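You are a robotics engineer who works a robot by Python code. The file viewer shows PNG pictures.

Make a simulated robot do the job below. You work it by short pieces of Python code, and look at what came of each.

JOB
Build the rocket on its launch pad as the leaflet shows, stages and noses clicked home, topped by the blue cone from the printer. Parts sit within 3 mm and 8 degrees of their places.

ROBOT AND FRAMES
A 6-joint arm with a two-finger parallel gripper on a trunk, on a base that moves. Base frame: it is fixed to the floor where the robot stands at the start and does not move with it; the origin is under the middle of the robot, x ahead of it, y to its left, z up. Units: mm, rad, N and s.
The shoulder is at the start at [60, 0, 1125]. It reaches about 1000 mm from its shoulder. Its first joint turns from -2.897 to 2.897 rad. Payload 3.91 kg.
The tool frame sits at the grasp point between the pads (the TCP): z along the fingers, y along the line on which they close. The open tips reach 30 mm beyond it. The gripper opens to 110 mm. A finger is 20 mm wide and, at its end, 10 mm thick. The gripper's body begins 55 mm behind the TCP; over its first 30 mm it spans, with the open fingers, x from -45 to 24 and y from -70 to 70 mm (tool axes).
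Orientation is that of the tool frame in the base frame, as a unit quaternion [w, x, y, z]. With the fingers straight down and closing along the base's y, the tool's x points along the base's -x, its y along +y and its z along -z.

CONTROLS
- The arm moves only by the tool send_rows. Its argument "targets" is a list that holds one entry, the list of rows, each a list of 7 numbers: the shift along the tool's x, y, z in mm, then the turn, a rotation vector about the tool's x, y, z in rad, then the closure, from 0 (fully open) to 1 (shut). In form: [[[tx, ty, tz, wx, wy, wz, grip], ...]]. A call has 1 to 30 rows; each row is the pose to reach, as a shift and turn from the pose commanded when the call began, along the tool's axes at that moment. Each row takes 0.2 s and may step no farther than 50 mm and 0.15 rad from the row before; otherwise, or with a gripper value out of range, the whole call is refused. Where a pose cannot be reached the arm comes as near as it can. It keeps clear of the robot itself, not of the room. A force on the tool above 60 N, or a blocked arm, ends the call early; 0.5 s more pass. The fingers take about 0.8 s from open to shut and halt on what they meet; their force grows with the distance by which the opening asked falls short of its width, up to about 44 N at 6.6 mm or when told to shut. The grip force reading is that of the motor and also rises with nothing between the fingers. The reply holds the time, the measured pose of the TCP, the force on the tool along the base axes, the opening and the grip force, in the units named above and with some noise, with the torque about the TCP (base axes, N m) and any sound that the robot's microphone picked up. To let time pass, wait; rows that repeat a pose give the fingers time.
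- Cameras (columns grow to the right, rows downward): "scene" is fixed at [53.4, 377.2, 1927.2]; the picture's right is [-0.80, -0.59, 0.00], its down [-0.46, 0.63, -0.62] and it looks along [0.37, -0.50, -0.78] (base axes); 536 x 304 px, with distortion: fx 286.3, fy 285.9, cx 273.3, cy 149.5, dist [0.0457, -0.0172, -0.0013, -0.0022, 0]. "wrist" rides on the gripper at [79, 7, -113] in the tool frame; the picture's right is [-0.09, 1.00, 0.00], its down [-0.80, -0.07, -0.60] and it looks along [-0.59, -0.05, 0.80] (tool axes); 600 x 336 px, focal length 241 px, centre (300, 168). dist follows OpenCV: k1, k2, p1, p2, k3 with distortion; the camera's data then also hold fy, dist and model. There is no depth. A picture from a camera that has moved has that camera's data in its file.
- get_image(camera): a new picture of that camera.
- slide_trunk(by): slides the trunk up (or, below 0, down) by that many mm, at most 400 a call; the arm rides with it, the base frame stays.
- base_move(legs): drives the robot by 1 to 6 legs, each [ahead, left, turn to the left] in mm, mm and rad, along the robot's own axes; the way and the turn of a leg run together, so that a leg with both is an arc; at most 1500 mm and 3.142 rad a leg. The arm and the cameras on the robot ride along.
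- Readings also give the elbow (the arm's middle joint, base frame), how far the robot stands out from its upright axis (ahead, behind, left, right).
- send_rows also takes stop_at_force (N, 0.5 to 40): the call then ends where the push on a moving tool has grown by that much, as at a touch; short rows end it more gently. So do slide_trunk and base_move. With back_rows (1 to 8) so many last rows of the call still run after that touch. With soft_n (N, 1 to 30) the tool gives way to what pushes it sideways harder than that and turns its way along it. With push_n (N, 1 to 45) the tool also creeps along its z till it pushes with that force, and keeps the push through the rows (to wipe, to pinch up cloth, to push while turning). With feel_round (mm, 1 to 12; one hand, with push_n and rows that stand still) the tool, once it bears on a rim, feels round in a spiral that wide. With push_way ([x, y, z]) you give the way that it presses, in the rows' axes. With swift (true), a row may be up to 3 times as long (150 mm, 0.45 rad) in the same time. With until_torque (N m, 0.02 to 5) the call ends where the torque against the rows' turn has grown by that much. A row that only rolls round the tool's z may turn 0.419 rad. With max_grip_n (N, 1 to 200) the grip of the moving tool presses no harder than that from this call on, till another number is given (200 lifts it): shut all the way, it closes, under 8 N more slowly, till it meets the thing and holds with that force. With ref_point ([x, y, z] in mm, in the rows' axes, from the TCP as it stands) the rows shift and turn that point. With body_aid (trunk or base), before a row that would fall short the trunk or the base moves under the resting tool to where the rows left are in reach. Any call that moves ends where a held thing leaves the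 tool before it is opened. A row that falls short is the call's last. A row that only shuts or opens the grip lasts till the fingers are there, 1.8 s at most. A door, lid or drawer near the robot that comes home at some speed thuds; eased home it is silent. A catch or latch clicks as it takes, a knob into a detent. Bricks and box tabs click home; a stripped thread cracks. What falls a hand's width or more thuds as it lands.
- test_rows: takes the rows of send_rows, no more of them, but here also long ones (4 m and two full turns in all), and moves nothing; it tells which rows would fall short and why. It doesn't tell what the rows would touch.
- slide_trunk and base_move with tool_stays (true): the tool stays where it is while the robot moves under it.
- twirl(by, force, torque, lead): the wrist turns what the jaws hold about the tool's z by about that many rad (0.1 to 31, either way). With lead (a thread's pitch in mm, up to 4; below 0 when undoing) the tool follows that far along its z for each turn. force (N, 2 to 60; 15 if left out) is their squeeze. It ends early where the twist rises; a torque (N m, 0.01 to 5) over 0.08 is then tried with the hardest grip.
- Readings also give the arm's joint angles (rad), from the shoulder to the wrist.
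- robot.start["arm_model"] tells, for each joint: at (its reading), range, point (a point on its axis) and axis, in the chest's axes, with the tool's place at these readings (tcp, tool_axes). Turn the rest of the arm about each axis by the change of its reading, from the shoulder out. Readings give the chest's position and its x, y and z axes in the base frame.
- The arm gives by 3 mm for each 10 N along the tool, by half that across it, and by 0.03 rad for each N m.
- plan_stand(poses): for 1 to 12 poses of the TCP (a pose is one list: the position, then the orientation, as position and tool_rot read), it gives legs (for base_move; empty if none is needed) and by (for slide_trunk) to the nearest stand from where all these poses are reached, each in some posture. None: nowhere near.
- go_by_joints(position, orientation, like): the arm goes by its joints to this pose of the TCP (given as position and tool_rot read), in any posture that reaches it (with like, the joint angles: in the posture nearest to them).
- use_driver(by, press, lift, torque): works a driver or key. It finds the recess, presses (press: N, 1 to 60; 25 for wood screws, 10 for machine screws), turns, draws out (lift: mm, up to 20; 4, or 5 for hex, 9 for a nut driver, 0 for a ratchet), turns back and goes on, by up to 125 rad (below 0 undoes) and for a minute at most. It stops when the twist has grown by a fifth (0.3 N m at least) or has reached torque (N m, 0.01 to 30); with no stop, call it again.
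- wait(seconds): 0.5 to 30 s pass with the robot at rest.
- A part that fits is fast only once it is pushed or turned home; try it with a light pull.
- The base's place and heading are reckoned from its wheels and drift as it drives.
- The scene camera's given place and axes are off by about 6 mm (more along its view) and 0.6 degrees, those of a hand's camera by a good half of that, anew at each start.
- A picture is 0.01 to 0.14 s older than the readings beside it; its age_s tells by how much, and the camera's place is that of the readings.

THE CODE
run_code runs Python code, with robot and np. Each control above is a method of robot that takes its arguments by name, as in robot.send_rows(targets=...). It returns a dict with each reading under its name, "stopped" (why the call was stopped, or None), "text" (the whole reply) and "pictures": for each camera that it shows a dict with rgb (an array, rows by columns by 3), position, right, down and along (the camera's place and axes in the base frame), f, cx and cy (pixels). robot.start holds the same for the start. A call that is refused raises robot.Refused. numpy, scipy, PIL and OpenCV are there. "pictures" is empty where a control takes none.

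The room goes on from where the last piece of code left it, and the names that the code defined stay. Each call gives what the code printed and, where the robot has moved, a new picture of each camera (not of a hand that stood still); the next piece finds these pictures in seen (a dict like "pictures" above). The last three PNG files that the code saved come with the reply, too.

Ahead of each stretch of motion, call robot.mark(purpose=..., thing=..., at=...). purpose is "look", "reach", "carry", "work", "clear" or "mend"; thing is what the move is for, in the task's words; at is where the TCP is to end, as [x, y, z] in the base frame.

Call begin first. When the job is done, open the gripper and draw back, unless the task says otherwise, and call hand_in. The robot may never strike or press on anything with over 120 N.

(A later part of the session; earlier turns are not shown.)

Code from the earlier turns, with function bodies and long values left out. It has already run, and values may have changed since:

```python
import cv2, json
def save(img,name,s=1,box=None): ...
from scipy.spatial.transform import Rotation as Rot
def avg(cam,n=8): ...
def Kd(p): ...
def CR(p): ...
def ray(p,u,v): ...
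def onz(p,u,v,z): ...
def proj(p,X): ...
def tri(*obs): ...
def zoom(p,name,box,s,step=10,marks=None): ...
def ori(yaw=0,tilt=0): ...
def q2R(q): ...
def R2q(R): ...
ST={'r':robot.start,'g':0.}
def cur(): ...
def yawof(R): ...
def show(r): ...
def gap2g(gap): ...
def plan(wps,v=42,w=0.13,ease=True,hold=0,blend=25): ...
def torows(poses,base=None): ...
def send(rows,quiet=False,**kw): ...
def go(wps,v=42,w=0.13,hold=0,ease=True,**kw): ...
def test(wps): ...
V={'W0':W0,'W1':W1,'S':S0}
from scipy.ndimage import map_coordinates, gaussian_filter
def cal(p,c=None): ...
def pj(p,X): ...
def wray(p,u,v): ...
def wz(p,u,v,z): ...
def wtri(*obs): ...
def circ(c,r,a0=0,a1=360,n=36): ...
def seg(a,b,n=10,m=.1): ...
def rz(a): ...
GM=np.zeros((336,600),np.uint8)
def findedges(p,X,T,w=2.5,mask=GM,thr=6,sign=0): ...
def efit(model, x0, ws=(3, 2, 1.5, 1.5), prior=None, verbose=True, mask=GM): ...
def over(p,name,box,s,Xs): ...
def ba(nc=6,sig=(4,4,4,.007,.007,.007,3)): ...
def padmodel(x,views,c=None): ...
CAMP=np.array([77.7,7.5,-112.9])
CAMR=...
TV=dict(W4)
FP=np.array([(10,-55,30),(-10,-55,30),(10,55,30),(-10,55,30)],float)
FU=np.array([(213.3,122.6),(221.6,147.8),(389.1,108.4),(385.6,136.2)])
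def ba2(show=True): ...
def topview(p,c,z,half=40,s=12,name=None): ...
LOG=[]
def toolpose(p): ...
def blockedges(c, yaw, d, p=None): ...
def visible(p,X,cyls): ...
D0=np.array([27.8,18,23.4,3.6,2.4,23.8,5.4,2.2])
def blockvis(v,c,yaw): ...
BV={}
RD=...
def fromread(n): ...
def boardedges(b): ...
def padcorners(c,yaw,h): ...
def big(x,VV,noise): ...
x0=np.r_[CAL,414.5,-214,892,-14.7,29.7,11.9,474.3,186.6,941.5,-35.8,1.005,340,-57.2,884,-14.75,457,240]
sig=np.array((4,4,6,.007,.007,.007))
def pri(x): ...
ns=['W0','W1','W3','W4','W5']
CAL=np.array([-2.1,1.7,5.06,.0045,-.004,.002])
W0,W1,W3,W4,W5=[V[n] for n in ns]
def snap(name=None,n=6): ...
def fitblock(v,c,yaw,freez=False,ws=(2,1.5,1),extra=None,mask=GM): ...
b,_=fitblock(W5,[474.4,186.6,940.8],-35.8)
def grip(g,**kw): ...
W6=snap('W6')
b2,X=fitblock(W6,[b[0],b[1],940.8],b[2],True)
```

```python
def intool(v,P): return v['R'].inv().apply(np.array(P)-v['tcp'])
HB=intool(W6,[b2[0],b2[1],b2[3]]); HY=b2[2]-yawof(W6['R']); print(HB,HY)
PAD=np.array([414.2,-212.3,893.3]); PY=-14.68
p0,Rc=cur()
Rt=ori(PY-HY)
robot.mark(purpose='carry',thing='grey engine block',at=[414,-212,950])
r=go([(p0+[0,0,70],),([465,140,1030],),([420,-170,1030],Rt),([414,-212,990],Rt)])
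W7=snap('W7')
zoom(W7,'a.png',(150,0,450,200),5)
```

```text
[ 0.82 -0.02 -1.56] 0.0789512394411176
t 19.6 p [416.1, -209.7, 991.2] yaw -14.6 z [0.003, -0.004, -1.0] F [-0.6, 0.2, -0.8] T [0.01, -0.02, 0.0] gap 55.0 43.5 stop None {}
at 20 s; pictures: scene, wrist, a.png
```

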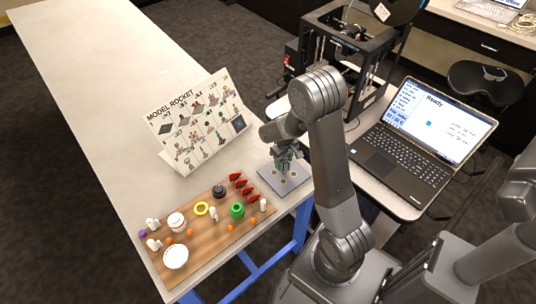

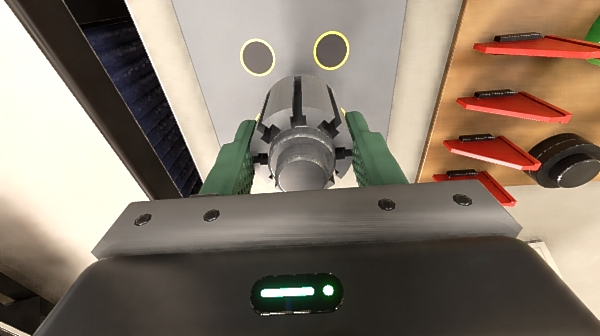

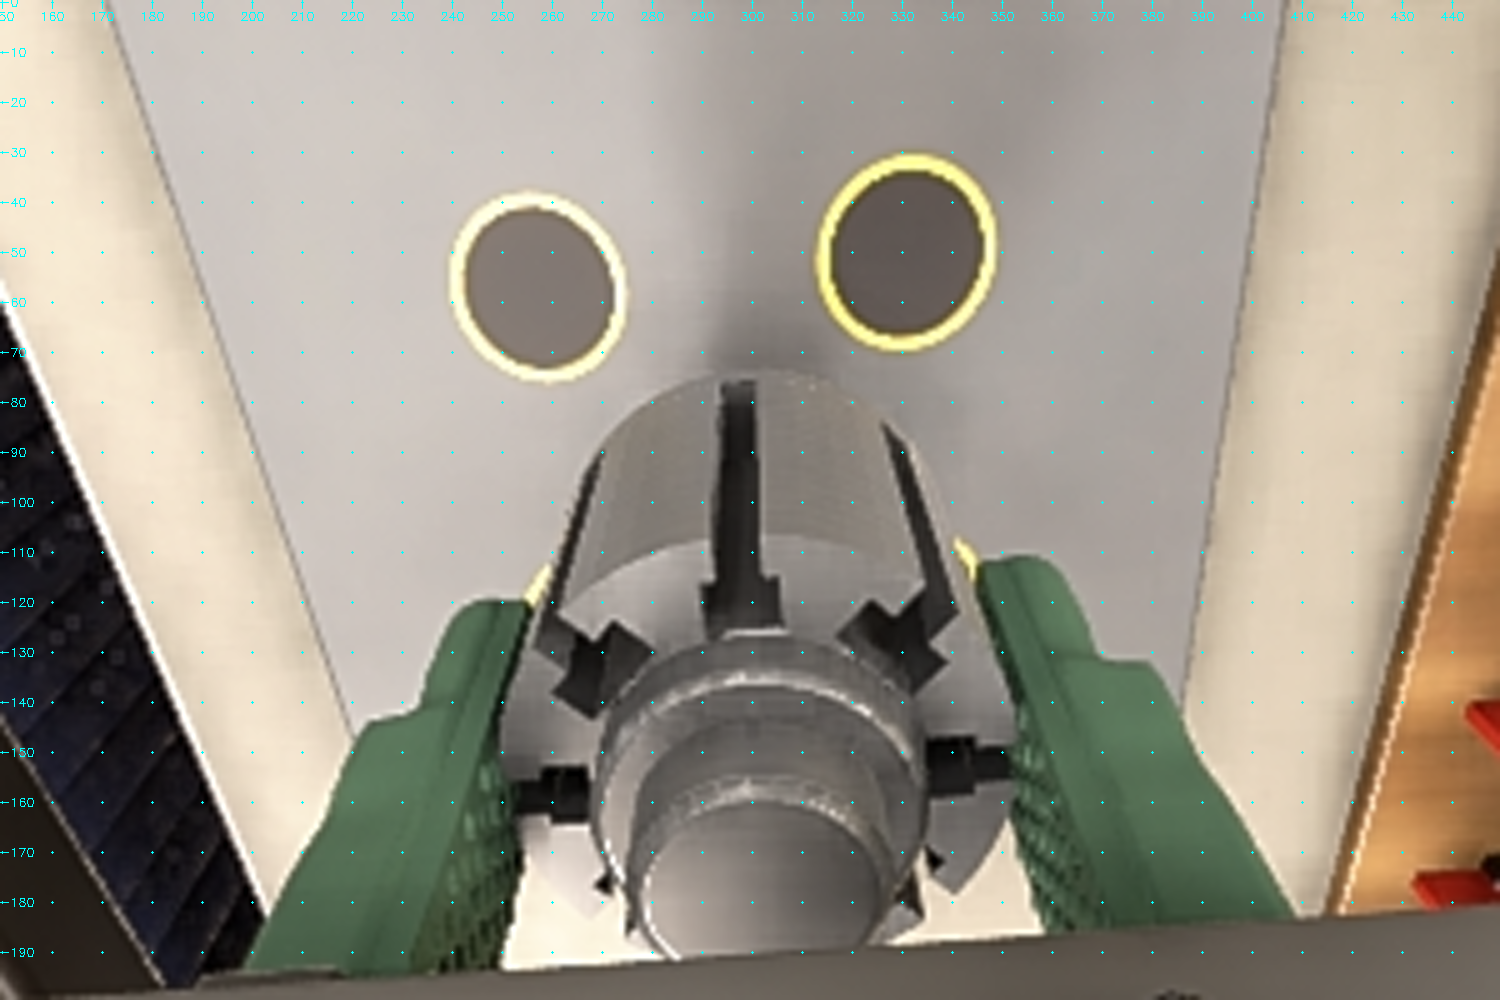

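```python
def gmask(gap):
    M=np.zeros((336,600),np.uint8)
    cv2.fillPoly(M,[np.array([(0,335),(85,250),(105,215),(120,197),(497,177),(530,230),(599,290),(599,335)])],1)
    tv=cal(TV)
    for s in(1,-1):
        for z0,z1,th in((14,31,12.5),(-55,14,22)):
            P=np.array([(x,s*y,z) for x in(-11,11) for y in(gap/2-1,gap/2+th) for z in(z0,z1)],float)
            cv2.fillConvexPoly(M,cv2.convexHull(np.round(pj(tv,P)).astype(np.int32)),1)
    return M
def m(x):
    out=[]
    for v in(W4,):
        p=cal(v); c=np.array([x[0],x[1],x[2]])
        for sx,sy in((1,1),(1,-1),(-1,1),(-1,-1)): out.append((p,*circ(c+rz(x[3])@[sx*29.7,sy*29.7,0],x[4],n=24)))
        k=padcorners(c-[0,0,x[6]],x[3],x[5])
        out.append((p,*seg(k[2],k[3],20,.03)));out.append((p,*seg(k[3],k[0],20,.03)));out.append((p,*seg(k[1],k[2],20,.03),-1))
    return out
x=efit(m,[*PAD,PY,11.75,85,1],ws=(1.5,1.2,1))
def tiltview(v,a,b):
    q=dict(v); M=Rot.from_rotvec([a,b,0]).as_matrix(); 
    for k in('right','down','along'): q[k]=M@v[k]
    q['position']=v['tcp']+M@(v['position']-v['tcp']); return q
def locate(v,cyls=(),mask=None,c0=None,name=None,ws=(5,2.5,1.5,1)):
    c0=PAD if c0 is None else c0
    mask=gmask(ST['r']['finger_gap']) if mask is None else mask
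    def geo(x):
        c=np.array(x[:3]); L=[circ(c+rz(x[3])@[sx*29.7,sy*29.7,0],RR,n=36) for sx,sy in((1,1),(1,-1),(-1,1),(-1,-1))]
        k=padcorners(c-[0,0,PDZ],x[3],PH); L+=[seg(k[i],k[(i+1)%4],24,.03) for i in range(4)]
        return L
    L=geo([*c0,PY]); oks=[visible(cal(v),X,cyls) for X,T in L]
    o=rz(-PY)@(v['position']-c0)
    for i,out in zip(range(4,8),(-o[0],o[1],o[0],-o[1])):
        if out>PH-3: oks[i][:]=False
    def m(x):
        p=cal(tiltview(v,x[4]/1000,x[5]/1000)); return [(p,X[ok],T[ok]) for (X,T),ok in zip(geo(x),oks) if ok.any()]
    x=efit(m,[*c0,PY,0,0],ws=ws,mask=mask,prior=lambda x:x[4:6]/2*.5)
    if name: zoom(v,name,(100,0,500,200),3,marks=np.concatenate([pj(q[0],q[1]) for q in m(x)]))
    return x
RR,PH,PDZ=x[4],x[5],x[6]
tc=W7['tcp']
x=locate(W7,[(tc[0],tc[1],29.5,tc[2]-58,tc[2]+2)],name='a.png')
```

```text
n 134 med 0.105 x [414.123, -213.83, 891.961, -14.643, 12.066, 84.475, 0.739] sd [0.039, 0.167, 0.19, 0.035, 0.024, 0.077, 0.066]
n 95 med 0.115 x [414.508, -212.435, 891.731, -14.413, 0.183, 0.415] sd [0.078, 0.077, 0.086, 0.042, 0.641, 0.729]
at 20 s; pictures: a.png
```

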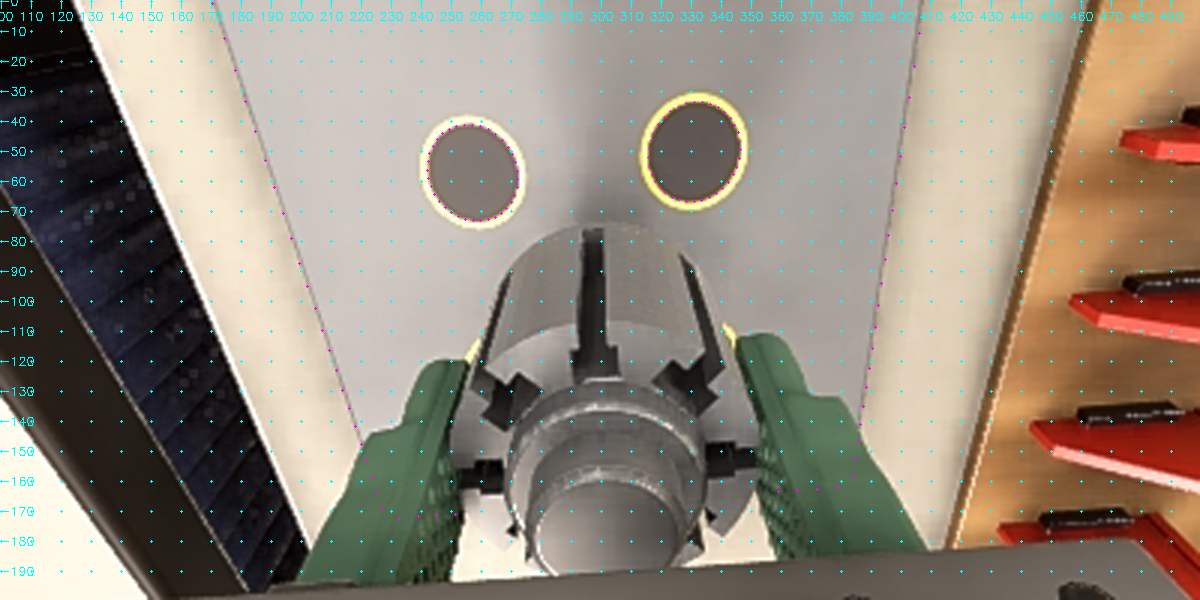

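```python
Rt=ori(x[3]-HY); T=np.array([x[0],x[1],0])-Rt.apply(HB)*[1,1,0]; print(T)
r=go([([T[0],T[1],982],Rt),([T[0],T[1],944],Rt)],v=5,ease=False,stop_at_force=10)
W8=snap('W8')
```

```text
[ 415.31 -212.62    0.  ]
t 22.3 p [413.9, -213.9, 946.1] yaw -14.7 z [-0.003, 0.006, -1.0] F [-1.3, 0.1, -0.5] T [-0.01, 0.0, 0.0] gap 55.0 43.7 stop stopped in row 10: the force on the tool changed by as much as was asked; the commanded pose now lies on the row's line, as far along as the tool got {}
t: 22.3
position: [413.9, -213.9, 946.1]
tool_rot: [-0.002, 0.128, 0.992, 0.003]
force: [-1.3, 0.1, -0.5]
torque: [-0.01, 0.0, 0.0]
finger_gap: 55.0
grasp_force: 43.7
joint angles: [0.384, 0.73, 0.0, 1.822, 0.005, 0.592, -0.133]
elbow: [290.6, -94.0, 1478.1]
joints allow a turn about the tool's z of: [3.142, -2.793]
trunk travel left (down, up): [-540.0, 0.0]
robot x, y, heading: [1.1, -0.7, -0.001]
stands out: [497.0, 280.0, 280.0, 280.0]
chest position: [0.8, -0.2, 1124.5]
chest axes: [[1.0, -0.0001, -0.0009], [0.0001, 1.0, 0.0007], [0.0009, -0.0007, 1.0]]
stopped in row 10: the force on the tool changed by as much as was asked; the commanded pose now lies on the row's line, as far along as the tool got
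at 22 s; pictures: scene, wrist
```

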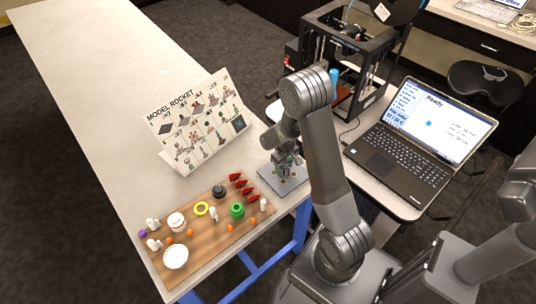

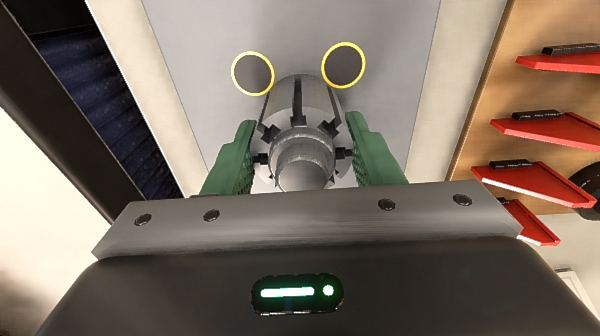

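```python
tc=W8['tcp']
x=locate(W8,[(tc[0],tc[1],29.5,tc[2]-58,tc[2]+2)],name='a.png')
b3,X=fitblock(W8,[tc[0]-.8,tc[1],tc[2]+1.5],-14.6,True); print(intool(W8,[b3[0],b3[1],b3[3]]),b3[3]-x[2])
zoom(W8,'b.png',(220,30,380,130),8)
```

```text
n 102 med 0.163 x [413.108, -213.354, 891.759, -14.574, 0.175, 0.719] sd [0.069, 0.07, 0.067, 0.047, 0.808, 1.056]
n 90 med 0.19 x [413.317, -213.781, -14.639, 947.489] sd [0.077, 0.042, 0.08, 0.133]
[ 0.6  -0.03 -1.39] 55.73039464901922
at 22 s; pictures: a.png, b.png
```

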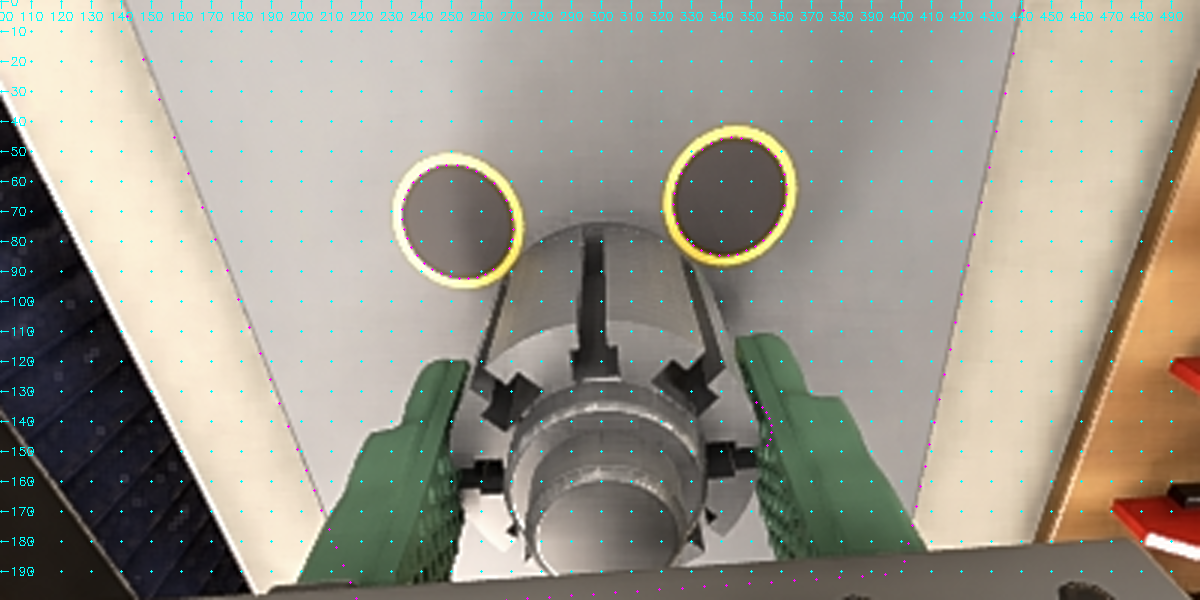

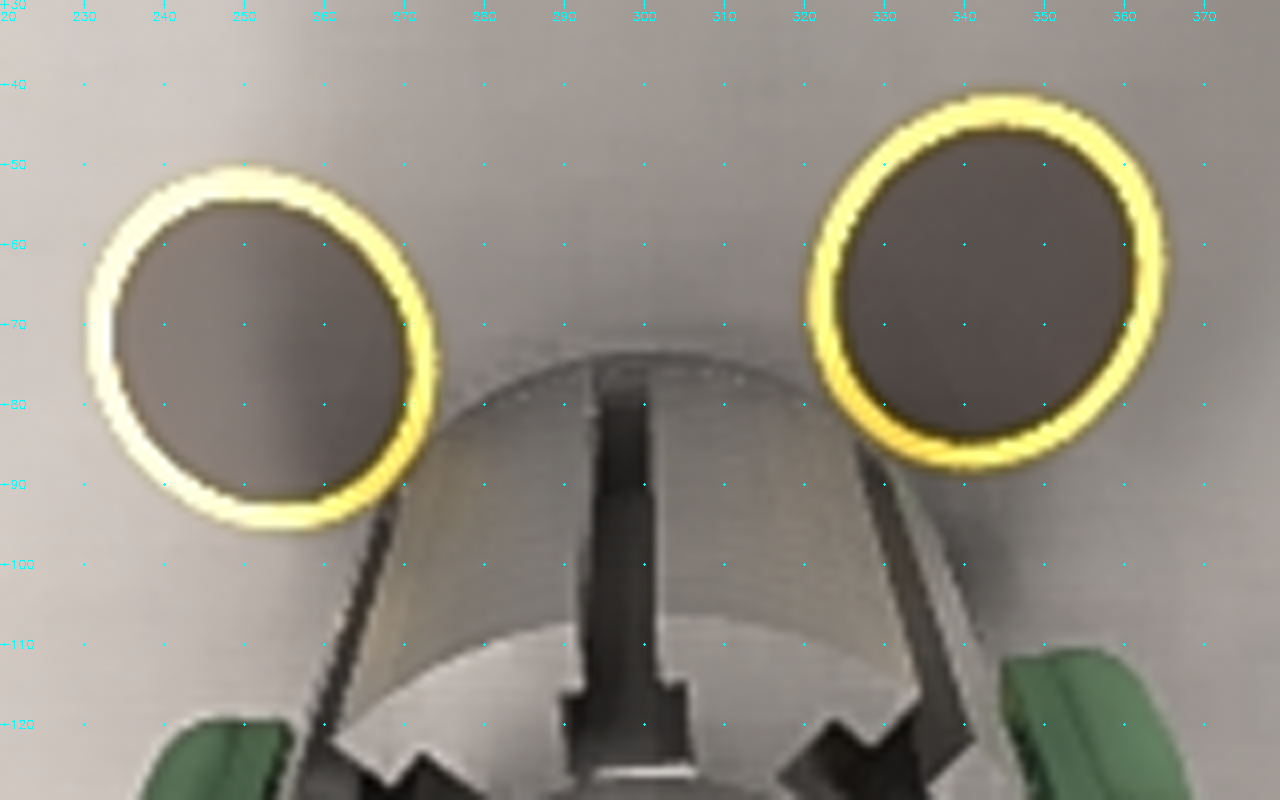

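```python
robot.mark(purpose='work',thing='grey engine block',at=[414,-213,945])
r=send([[0,0,0,0,0,0,1]]*5,push_n=22); print(r['text'])
```

```text
t 23.5 p [413.9, -213.8, 946.0] yaw -14.7 z [-0.002, -0.002, -1.0] F [-1.0, 0.8, 19.7] T [-0.08, 0.19, -0.04] gap 55.0 44.7 stop None {}
t: 23.5
position: [413.9, -213.8, 946.0]
tool_rot: [-0.001, 0.128, 0.992, -0.001]
force: [-1.0, 0.8, 19.7]
mean force: [-1.38, 1.61, 17.67]
torque: [-0.08, 0.19, -0.04]
finger_gap: 55.0
grasp_force: 44.7
joint angles: [0.382, 0.733, 0.0, 1.82, -0.003, 0.59, -0.124]
elbow: [295.3, -89.8, 1479.6]
joints allow a turn about the tool's z of: [3.142, -2.793]
trunk travel left (down, up): [-540.0, 0.0]
robot x, y, heading: [1.1, -0.7, -0.001]
stands out: [497.0, 280.0, 280.0, 280.0]
chest position: [0.2, 0.5, 1124.6]
chest axes: [[1.0, 0.0, 0.0001], [0.0, 1.0, 0.0], [-0.0001, 0.0, 1.0]]
at 24 s; pictures: scene, wrist
```

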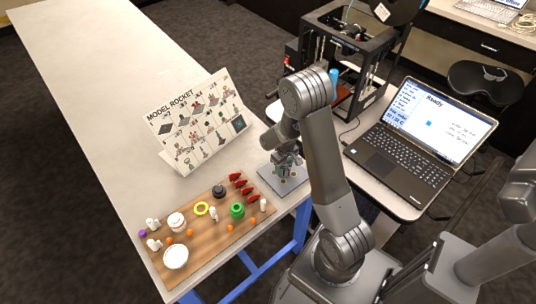

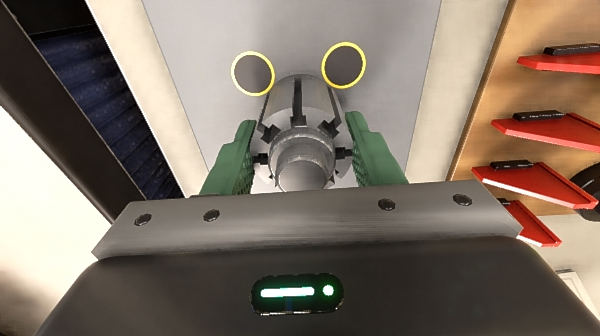

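```python
zoom(W7,'a.png',(420,20,600,230),7)
zoom(W4,'b.png',(235,65,315,195),11,step=5)
```

```text
at 24 s; pictures: a.png, b.png
```

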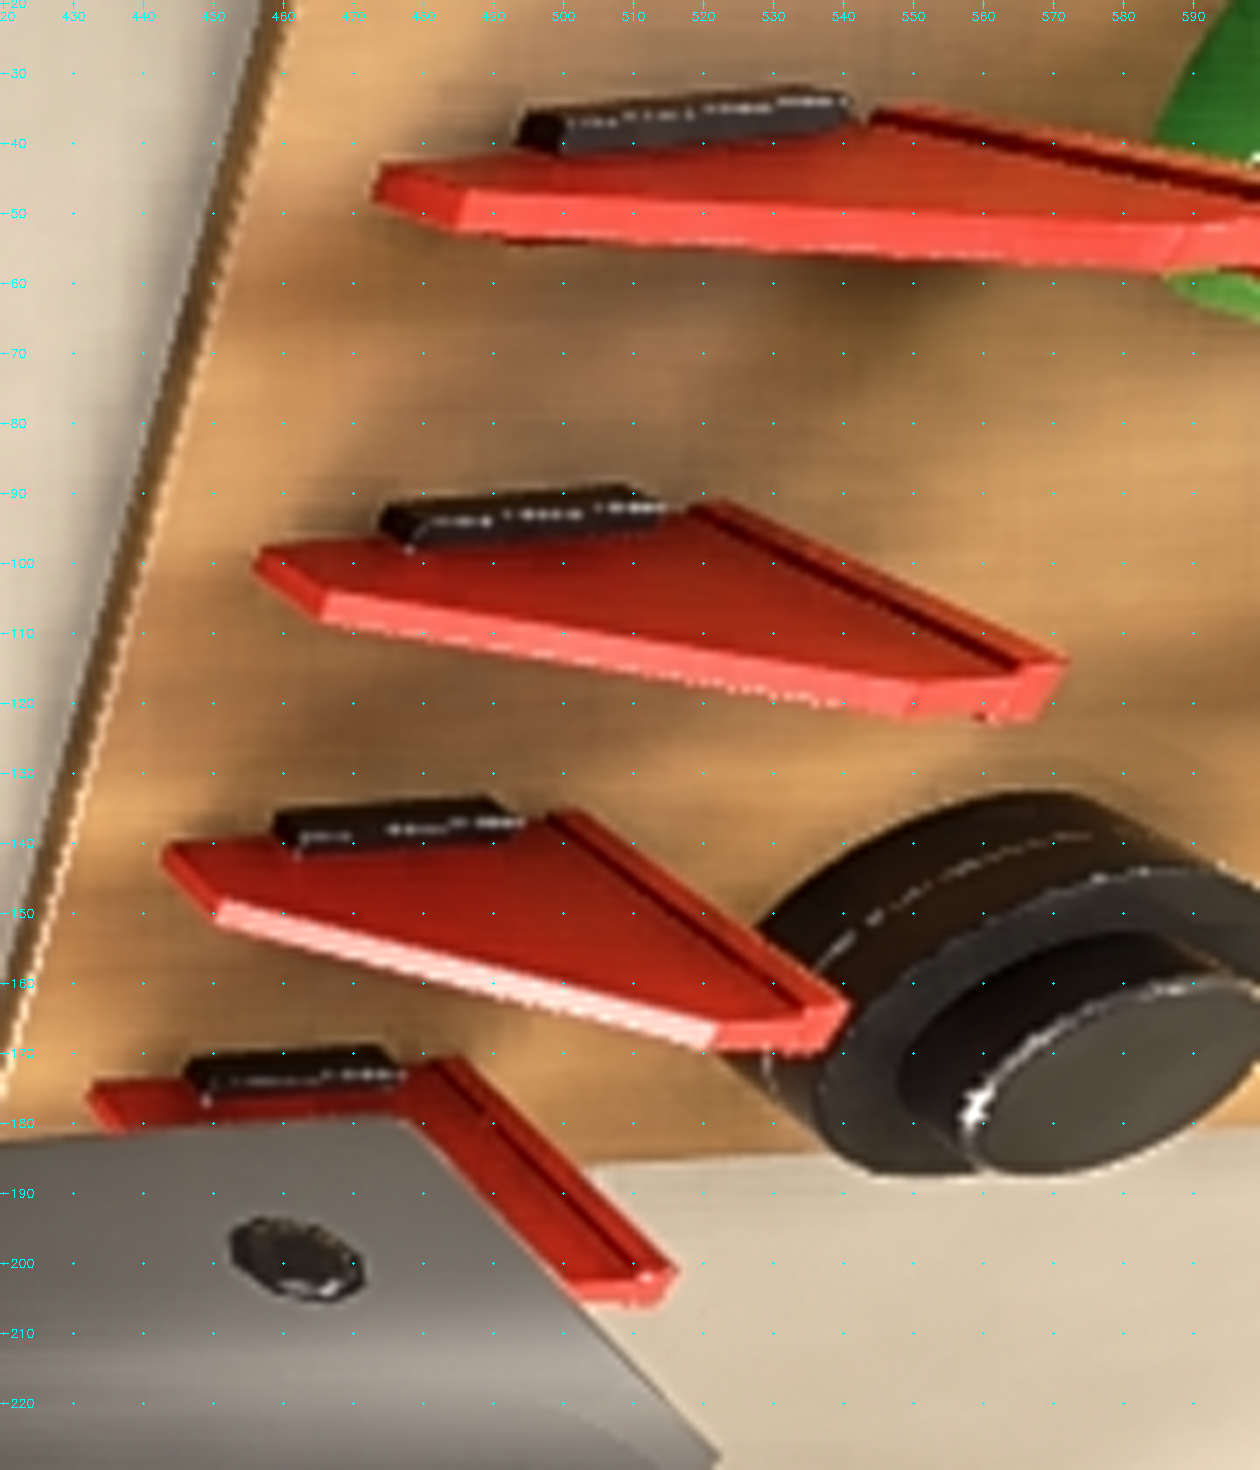

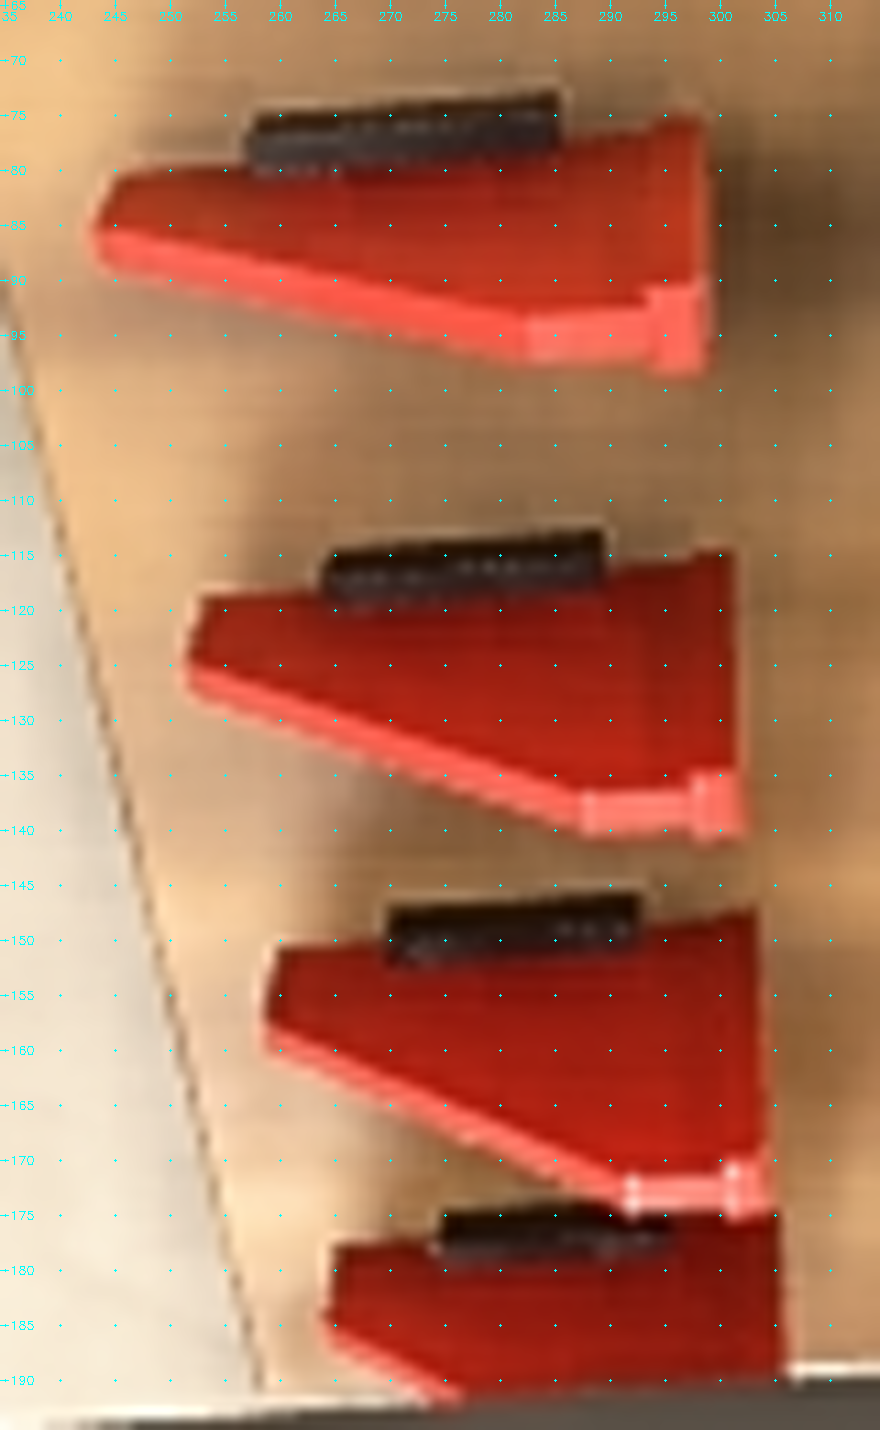

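```python
pts={'head_back_near_top':((301.7,134.6),(572.3,113.7)),'head_back_far_top':((302.2,140.3),(567,122.5)),'knee_near':((287,136.3),(550.5,116.8)),'knee_far':((287.6,140.6),(548.3,122)),
'tip_top_near':((251.5,124.5),(466,104)),'tip_bot_near':((253,118.7),(457.3,97.8)),'head_back_near_bot':((301.2,114.5),(522.5,91.2)),'rail_top_out':((263.7,119.8),(478,98)),'rail_top_in':((289.6,118.2),(513,95))}
P={}
for k,(a,b) in pts.items():
    P[k],e=wtri((W4,*a),(W7,*b)); print(k,P[k],e,rz(14.7)@(P[k]-P['head_back_near_top']))
for i,(a,b) in enumerate([((298.9,94.3),None),((302,137.4),(569.7,118.1)),((304.2,172.4),(538.8,166.3)),(None,(514.8,203.7))]):
    print(i,wz(W4,*a,P['knee_near'][2]) if a else None,wz(W7,*b,P['knee_near'][2]) if b else None)
```

```text
head_back_near_top [483.28 -22.48 935.61] [0.22, 0.22] [0. 0. 0.]
head_back_far_top [489.92 -24.17 935.69] [0.03, 0.03] [6.85 0.05 0.08]
knee_near [480.31 -37.21 935.9 ] [0.02, 0.02] [  0.87 -15.     0.29]
knee_far [484.51 -38.15 936.51] [0.36, 0.36] [  5.17 -14.84   0.9 ]
tip_top_near [470.42 -77.95 901.66] [0.06, 0.06] [  1.64 -56.92 -33.96]
tip_bot_near [470.01 -78.15 887.66] [0.11, 0.11] [  1.29 -57.22 -47.95]
head_back_near_bot [483.87 -22.67 886.49] [0.16, 0.16] [  0.62  -0.04 -49.12]
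rail_top_out [472.39 -64.58 894.69] [0.11, 0.11] [  0.15 -43.48 -40.92]
rail_top_in [480.24 -35.66 894.16] [0.39, 0.39] [  0.41 -13.52 -41.45]
0 [443.27 -11.62 935.9 ] None
1 [486.53 -23.25 935.9 ] [486.2  -23.56 935.9 ]
2 [530.2  -35.36 935.9 ] [529.39 -34.88 935.9 ]
3 None [573.   -46.33 935.9 ]
at 24 s; pictures: none, as the robot has not moved
```

```python
def release(gap,up=0,unload=None):
    F=ST['r']['force'][2]; u=max(F,0)*.3 if unload is None else unload
    g=gap2g(gap); rows=[[0,0,-u,0,0,0,ST['g']]] if u>1 else []
    rows+=[[0,0,-u if u>1 else 0,0,0,0,g]]
    return send(rows)
FD=-104.7
FINS=[np.array(p) for p in([443.2,-11.8],[486.4,-23.4],[529.8,-35.1],[573.2,-46.6])]
def dirv(a): return np.array([np.cos(np.radians(a)),np.sin(np.radians(a))])
robot.mark(purpose='clear',thing='grey engine block',at=[414,-213,1005])
r=release(72)
p0,Rc=cur(); G=FINS[0]+24*dirv(FD)
r=go([([p0[0],p0[1],1008],)])
robot.mark(purpose='reach',thing='first red fin',at=[*G,928])
r=go([([G[0]-4,G[1]-40,1012],ori(60),gap2g(30)),([*G,985],ori(FD+180),gap2g(24))])
W9=snap('W9')
zoom(W9,'a.png',(200,0,420,190),6)
```

```text
t 24.3 p [414.5, -214.4, 943.3] yaw -14.7 z [-0.004, 0.001, -1.0] F [0.5, 0.1, -0.1] T [-0.02, 0.03, 0.0] gap 71.9 0.0 stop None {}
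t 25.6 p [414.1, -212.2, 1008.3] yaw -14.7 z [-0.002, -0.002, -1.0] F [0.6, 0.5, -0.4] T [0.0, -0.01, 0.02] gap 71.9 0.0 stop None {}
t 29.2 p [436.6, -35.2, 986.6] yaw 75.5 z [0.006, 0.002, -1.0] F [0.3, 0.3, -0.3] T [0.01, 0.04, 0.0] gap 23.2 0.1 stop None {}
at 29 s; pictures: scene, wrist, a.png
```

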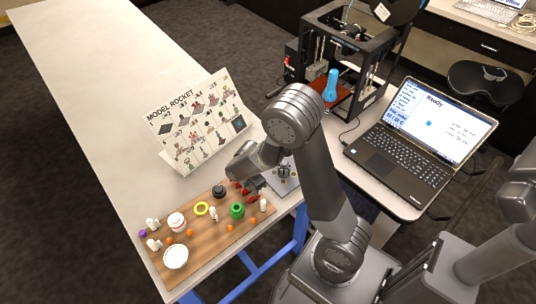

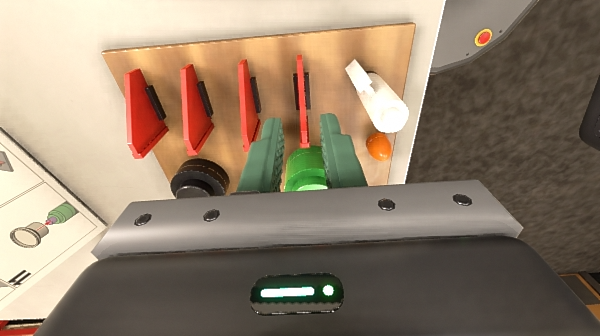

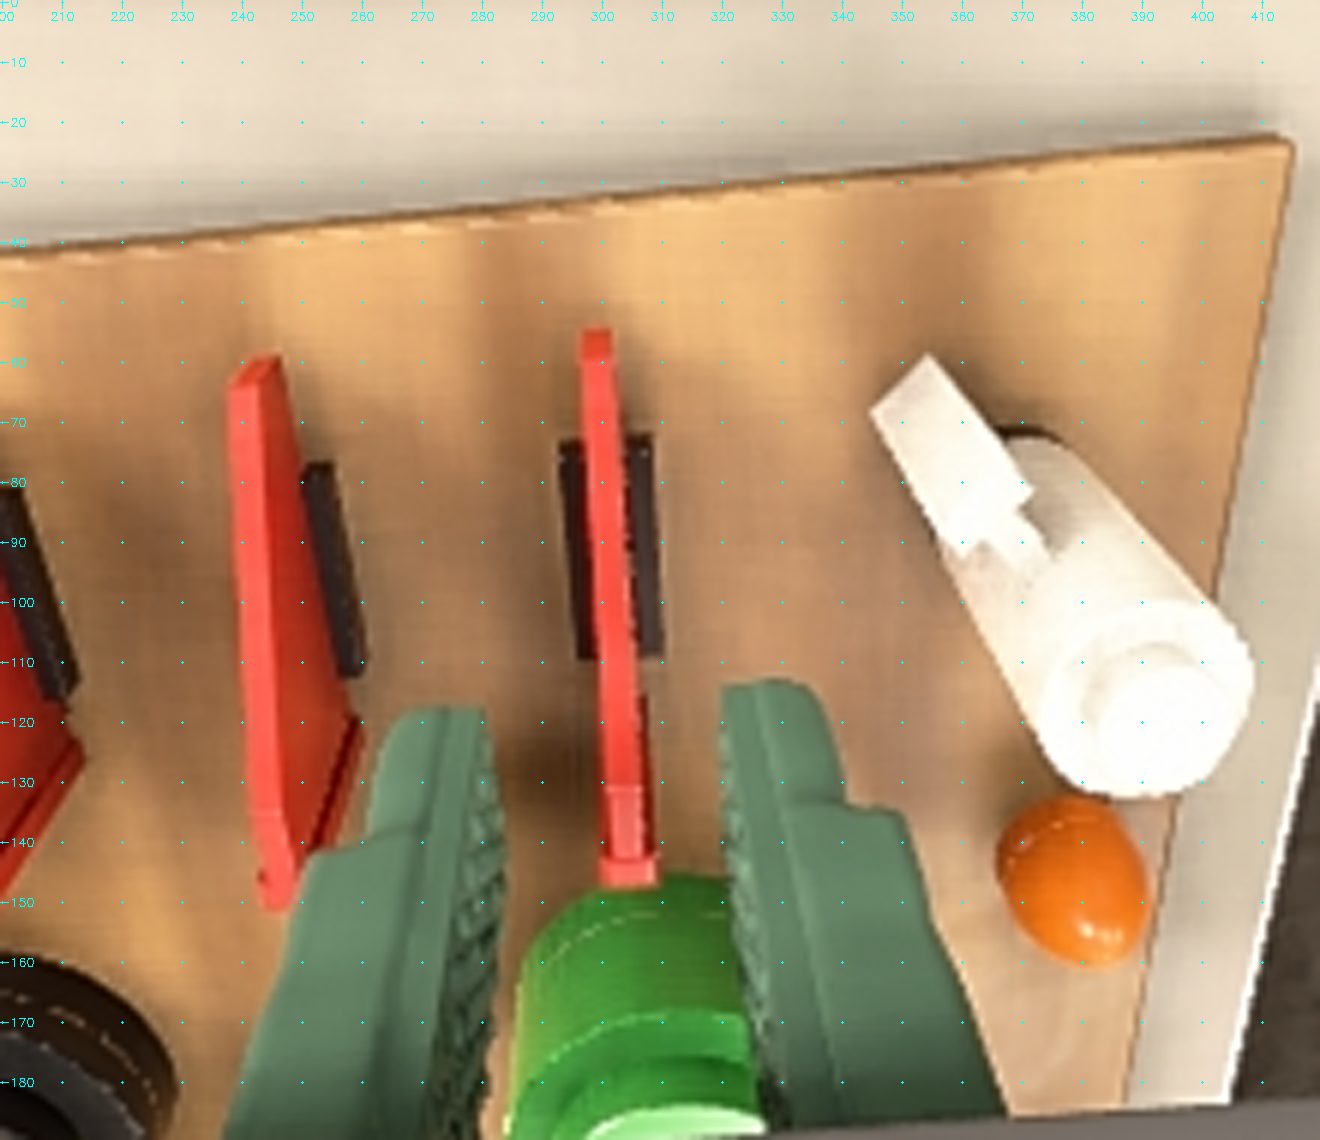

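```python
FDIM=np.array([57,49.7,15,14,2.05,3.25,4.5])
def finedges(o,ang,d=None,cam=None,lean=(0,0)):
    L,H,K,Ht,t,hw,hl=FDIM if d is None else d; M=rz(ang)@Rot.from_rotvec([lean[0],lean[1],0]).as_matrix(); E=[]
    c=M.T@(np.array(cam)-o)
    for s in(1,-1):
        E+=[seg([K,s*t,H],[L,s*t,Ht],14,.05),seg([hl,s*t,H],[K,s*t,H],3,.3),seg([0,s*hw,H],[hl,s*hw,H],1,.5)]
    E+=[seg([0,-hw,H],[0,hw,H],4,.25),seg([K,-t,H],[K,t,H],2,.35),seg([L,-t,Ht],[L,t,Ht],2,.35)]
    if c[0]>L+3: E+=[seg([L,-t,0],[L,t,0],3,.3)]
    if c[0]<-3: E+=[seg([0,-hw,0],[0,hw,0],4,.25),seg([0,hw,0],[0,hw,H],8),seg([0,-hw,0],[0,-hw,H],8)]
    elif abs(c[1])>15:
        s=np.sign(c[1]); E+=[seg([0,s*hw,0],[0,s*hw,H],10),seg([L,s*t,0],[L,s*t,Ht],4,.2),seg([46,s*t,0],[L,s*t,0],4,.2)]
    return np.concatenate([X for X,T in E])@M.T+o,np.concatenate([T for X,T in E])@M.T
def fitfin(v,o,ang,ws=(3,2,1.2,1),zsig=None,name=None,box=(200,0,420,190),sel=None):
    p=cal(v); cam=p['position']; mask=gmask(ST['r']['finger_gap'])
    X0,T0=finedges(np.array(o,float),ang,cam=cam); n0=len(X0)
    def m(x):
        X,T=finedges(np.array(o,float),ang,cam=cam); M=rz(x[3]-ang); return [(p,(X-o)@M.T+x[:3],T@M.T)]
    x=efit(m,[*o,ang],ws=ws,mask=mask if sel is None else sel,prior=(lambda x:np.array([(x[2]-o[2])/zsig*.3])) if zsig else None)
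    if name: over(p,name,box,6,[m(x)[0][1]])
    return x
FF=[fitfin(W9,[*FINS[i],886.3],FD,name='a.png' if i==0 else None) for i in range(4)]
over(cal(W9),'a.png',(110,40,330,170),6,[finedges(f[:3],f[3],cam=W9['position'])[0] for f in FF])
```

```text
n 46 med 0.208 x [441.211, -13.356, 893.905, -104.733] sd [0.129, 0.187, 0.442, 0.194]
n 44 med 0.191 x [492.71, -17.511, 865.193, -104.922] sd [0.366, 0.296, 1.496, 0.244]
n 56 med 0.179 x [536.126, -30.939, 874.251, -104.613] sd [0.24, 0.131, 0.449, 0.192]
n 46 med 0.234 x [581.008, -43.72, 875.751, -104.834] sd [0.458, 0.161, 0.602, 0.329]
at 29 s; pictures: a.png
```

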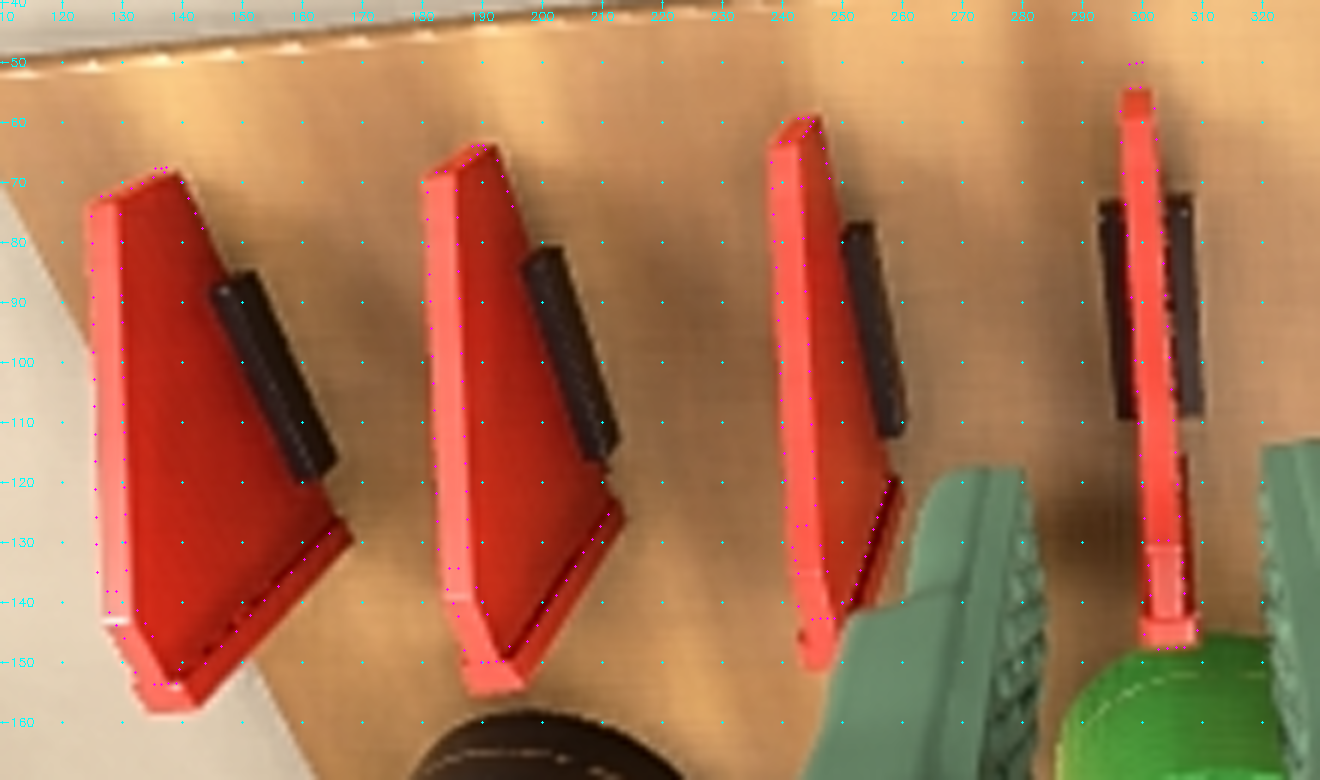

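```python
for i,(a,b) in enumerate([((304.6,147.2),(299,54.3)),(None,(244.2,59.3)),((192.2,155.2),(190.3,63.9)),((138.5,158.2),(137,68.3))]):
    print(i,wz(W9,*a,936) if a else None,FINS[i],wz(W9,*b,886.3),FINS[i]+57*dirv(FD))
print(wz(W9,415.3,23.8,885.5),wz(W1,115.6,20.8,885.5),wz(W5,46.3,138,885.5))
print([l[0].round(1).tolist() for l in LOG])
```

```text
0 [442.69  -9.12 936.  ] [443.2 -11.8] [428.16 -64.13 886.3 ] [428.74 -66.93]
1 None [486.4 -23.4] [471.52 -75.3  886.3 ] [471.94 -78.53]
2 [530.05 -31.62 936.  ] [529.8 -35.1] [515.06 -86.77 886.3 ] [515.34 -90.23]
3 [572.77 -43.43 936.  ] [573.2 -46.6] [558.99 -98.47 886.3 ] [ 558.74 -101.73]
[338.4  -55.09 885.5 ] [340.6  -57.15 885.5 ] [339.64 -56.31 885.5 ]
[[476.0, 186.7, 1002.2], [-1.0, 0.5, -0.2], [1.2, -0.1, 0.3], [0.4, -1.7, 1.5], [0.4, 2.0, 1.6]]
at 29 s; pictures: none, as the robot has not moved
```

```python
def fuse():
    r=ST['r']; p=robot.get_image(camera='wrist')['pictures']['wrist']; t,R=toolpose(p)
    ST['p']=.35*np.array(r['position'])+.65*t; ST['R']=Rot.concatenate([R,q2R(r['tool_rot'])]).mean(weights=[.65,.35])
def cur(): return ST['p'].copy(),ST['R']
def show(r):
    R=ST['R']
    extra=[l for l in r['text'].split('\n') if any(w in l.lower() for w in('sound','hear','click','thud','crack','mean force','felt','feel','short'))]
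    print('t',r['t'],'p',ST['p'].round(1).tolist(),'yaw %.1f'%yawof(R),'z',np.round(R.apply([0,0,1]),3).tolist(),'F',r['force'],'T',r['torque'],'gap',r['finger_gap'],r['grasp_force'],'stop',r['stopped'],extra)
def send(rows,quiet=False,**kw):
    r=robot.send_rows(targets=[rows],**kw); ST['r']=r; ST['g']=rows[-1][6]; fuse()
    if not quiet: show(r)
    return r
def go(wps,v=42,w=0.13,hold=0,ease=True,**kw):
    poses=plan(wps,v,w,ease,hold); base=None
    while poses:
        ch,poses=poses[:30],poses[30:]
        r=send(torows(ch,base),**kw); base=ch[-1][:2]
        if r['stopped']: break
    return r
def snap(name=None,n=6):
    p=avg('wrist',n); p0,Rc=cur(); t,R=toolpose(p); p['position']=p0+Rc.apply(CAMP); p['right'],p['down'],p['along']=(Rc.as_matrix()@CAMR).T; p['tcp']=p0; p['R']=Rc; p['gap']=ST['r']['finger_gap']
    if name: V[name]=p
    return p
def coarse(v,X,T,mask,rng=4,step=.5,axes=None):
    p=cal(v); im=gaussian_filter(v['rgb'].astype(float),(.6,.6,0)); best=(-1,None)
    uv=pj(p,X); t=pj(p,X+T*.1)-uv; t/=np.linalg.norm(t,axis=1)[:,None]+1e-12; n=np.c_[t[:,1],-t[:,0]]
    ok=(mask[np.clip(uv[:,1].astype(int),0,335),np.clip(uv[:,0].astype(int),0,599)]==0)&(uv[:,1]>3); X=X[ok];n=n[ok]
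    wt=np.ones(len(X)); ang=np.arctan2(n[:,1],n[:,0])%np.pi; bins=(((ang+np.pi/8)%np.pi)/(np.pi/4)).astype(int)
    for b_ in range(4): wt[bins==b_]=1/np.sqrt((bins==b_).sum()+3)
    for dx in np.arange(-rng,rng+.01,step):
        for dy in np.arange(-rng,rng+.01,step):
            uv=pj(p,X+[dx,dy,0]); a=uv+.7*n;b=uv-.7*n
            d=np.stack([map_coordinates(im[...,k],[a[:,1],a[:,0]],order=1)-map_coordinates(im[...,k],[b[:,1],b[:,0]],order=1) for k in range(3)],-1)
            sc=(np.sqrt(np.linalg.norm(d,axis=1))*wt).sum()
            if sc>best[0]: best=(sc,np.array([dx,dy,0]))
    return best[1]
def fitfin(v,o,ang,ws=(1.5,1.2,1),zsig=.7,name=None,box=(200,0,420,190),rng=4):
    p=cal(v); cam=p['position']; mask=gmask(v['gap']); o=np.array(o,float)
    X,T=finedges(o,ang,cam=cam); d=coarse(v,X,T,mask,rng); 
    def m(x):
        M=rz(x[3]-ang); return [(p,(X-o)@M.T+x[:3],T@M.T)]
    x=efit(m,[*(o+d),ang],ws=ws,mask=mask,prior=(lambda x:np.array([(x[2]-o[2])/zsig*.3])) if zsig else None)
    if name: over(p,name,box,6,[m(x)[0][1]])
    return x
fuse(); W9=snap('W9'); print(ST['p'])
FF=[fitfin(W9,[*FINS[i],886.3],FD) for i in range(4)]
over(cal(W9),'a.png',(110,40,330,170),6,[finedges(f[:3],f[3],cam=W9['position'])[0] for f in FF])
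```

```text
[436.37 -36.53 985.58]
n 47 med 0.235 x [442.375, -10.123, 885.354, -104.685] sd [0.145, 0.225, 0.499, 0.227]
n 41 med 0.129 x [485.547, -21.822, 886.47, -104.23] sd [0.173, 0.097, 0.463, 0.144]
n 65 med 0.155 x [529.003, -33.331, 886.027, -104.15] sd [0.161, 0.088, 0.263, 0.118]
n 63 med 0.164 x [571.852, -44.945, 886.101, -103.612] sd [0.242, 0.087, 0.266, 0.144]
at 29 s; pictures: a.png
```

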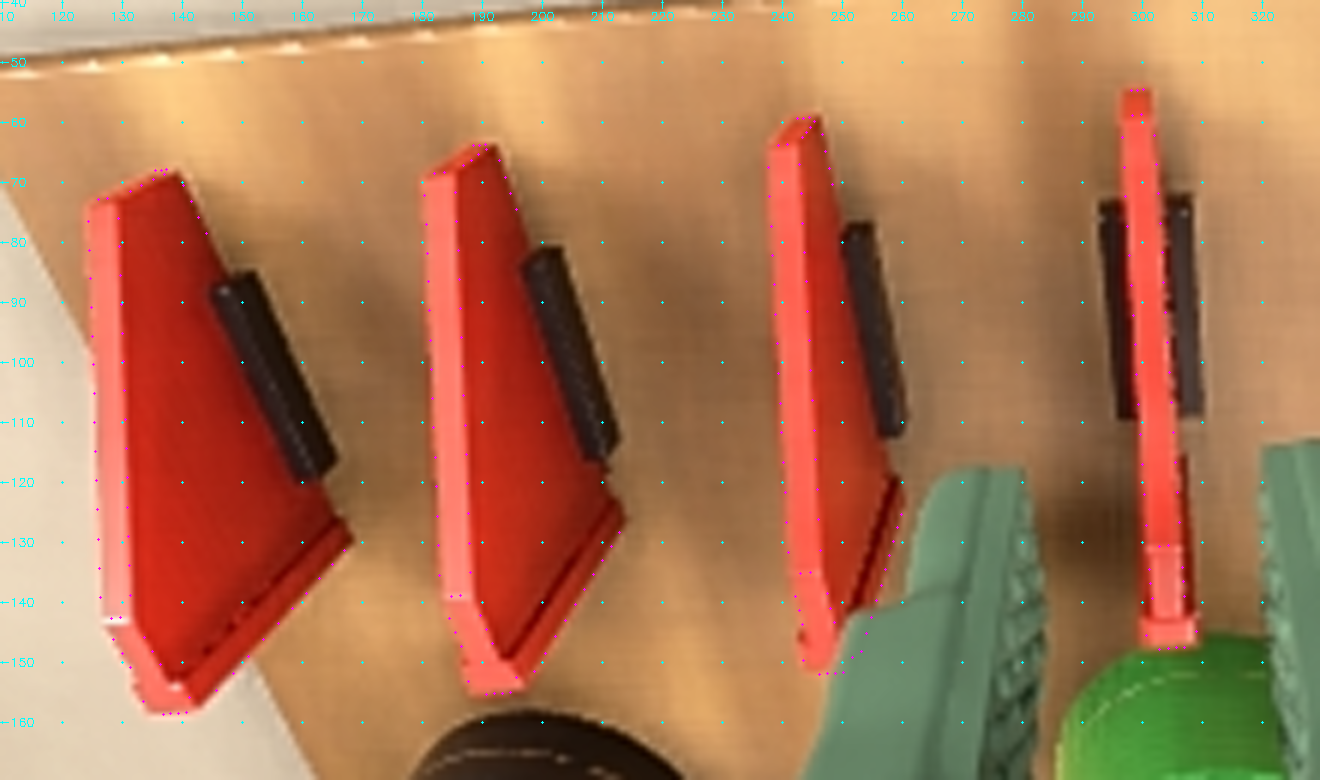

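```python
f=FF[0]; G=f[:2]+24*dirv(f[3])
r=go([([*G,928],ori(f[3]+180))],v=25)
r=grip(1.0)
W10=snap('W10')
f2=fitfin(W10,[f[0],f[1],886],f[3],name='a.png',box=(230,40,380,200),rng=2)
print(intool(W10,f2[:3]),f2[3]-yawof(W10['R']))
```

```text
t 30.5 p [437.0, -34.4, 926.3] yaw 75.4 z [-0.003, -0.004, -1.0] F [-0.1, 0.0, 0.5] T [0.01, -0.01, 0.01] gap 23.2 0.1 stop None []
t 31.2 p [437.7, -34.0, 927.8] yaw 75.5 z [-0.004, -0.003, -1.0] F [0.5, -1.0, 0.1] T [-0.04, -0.03, -0.02] gap 3.0 44.5 stop None ['mean force: [0.06, -0.04, 0.01]']
n 16 med 0.317 x [443.495, -10.677, 886.47, -104.432] sd [1.586, 0.586, 1.441, 1.886]
[-24.17   0.12  41.25] -179.90604027398848
at 31 s; pictures: scene, wrist, a.png
```

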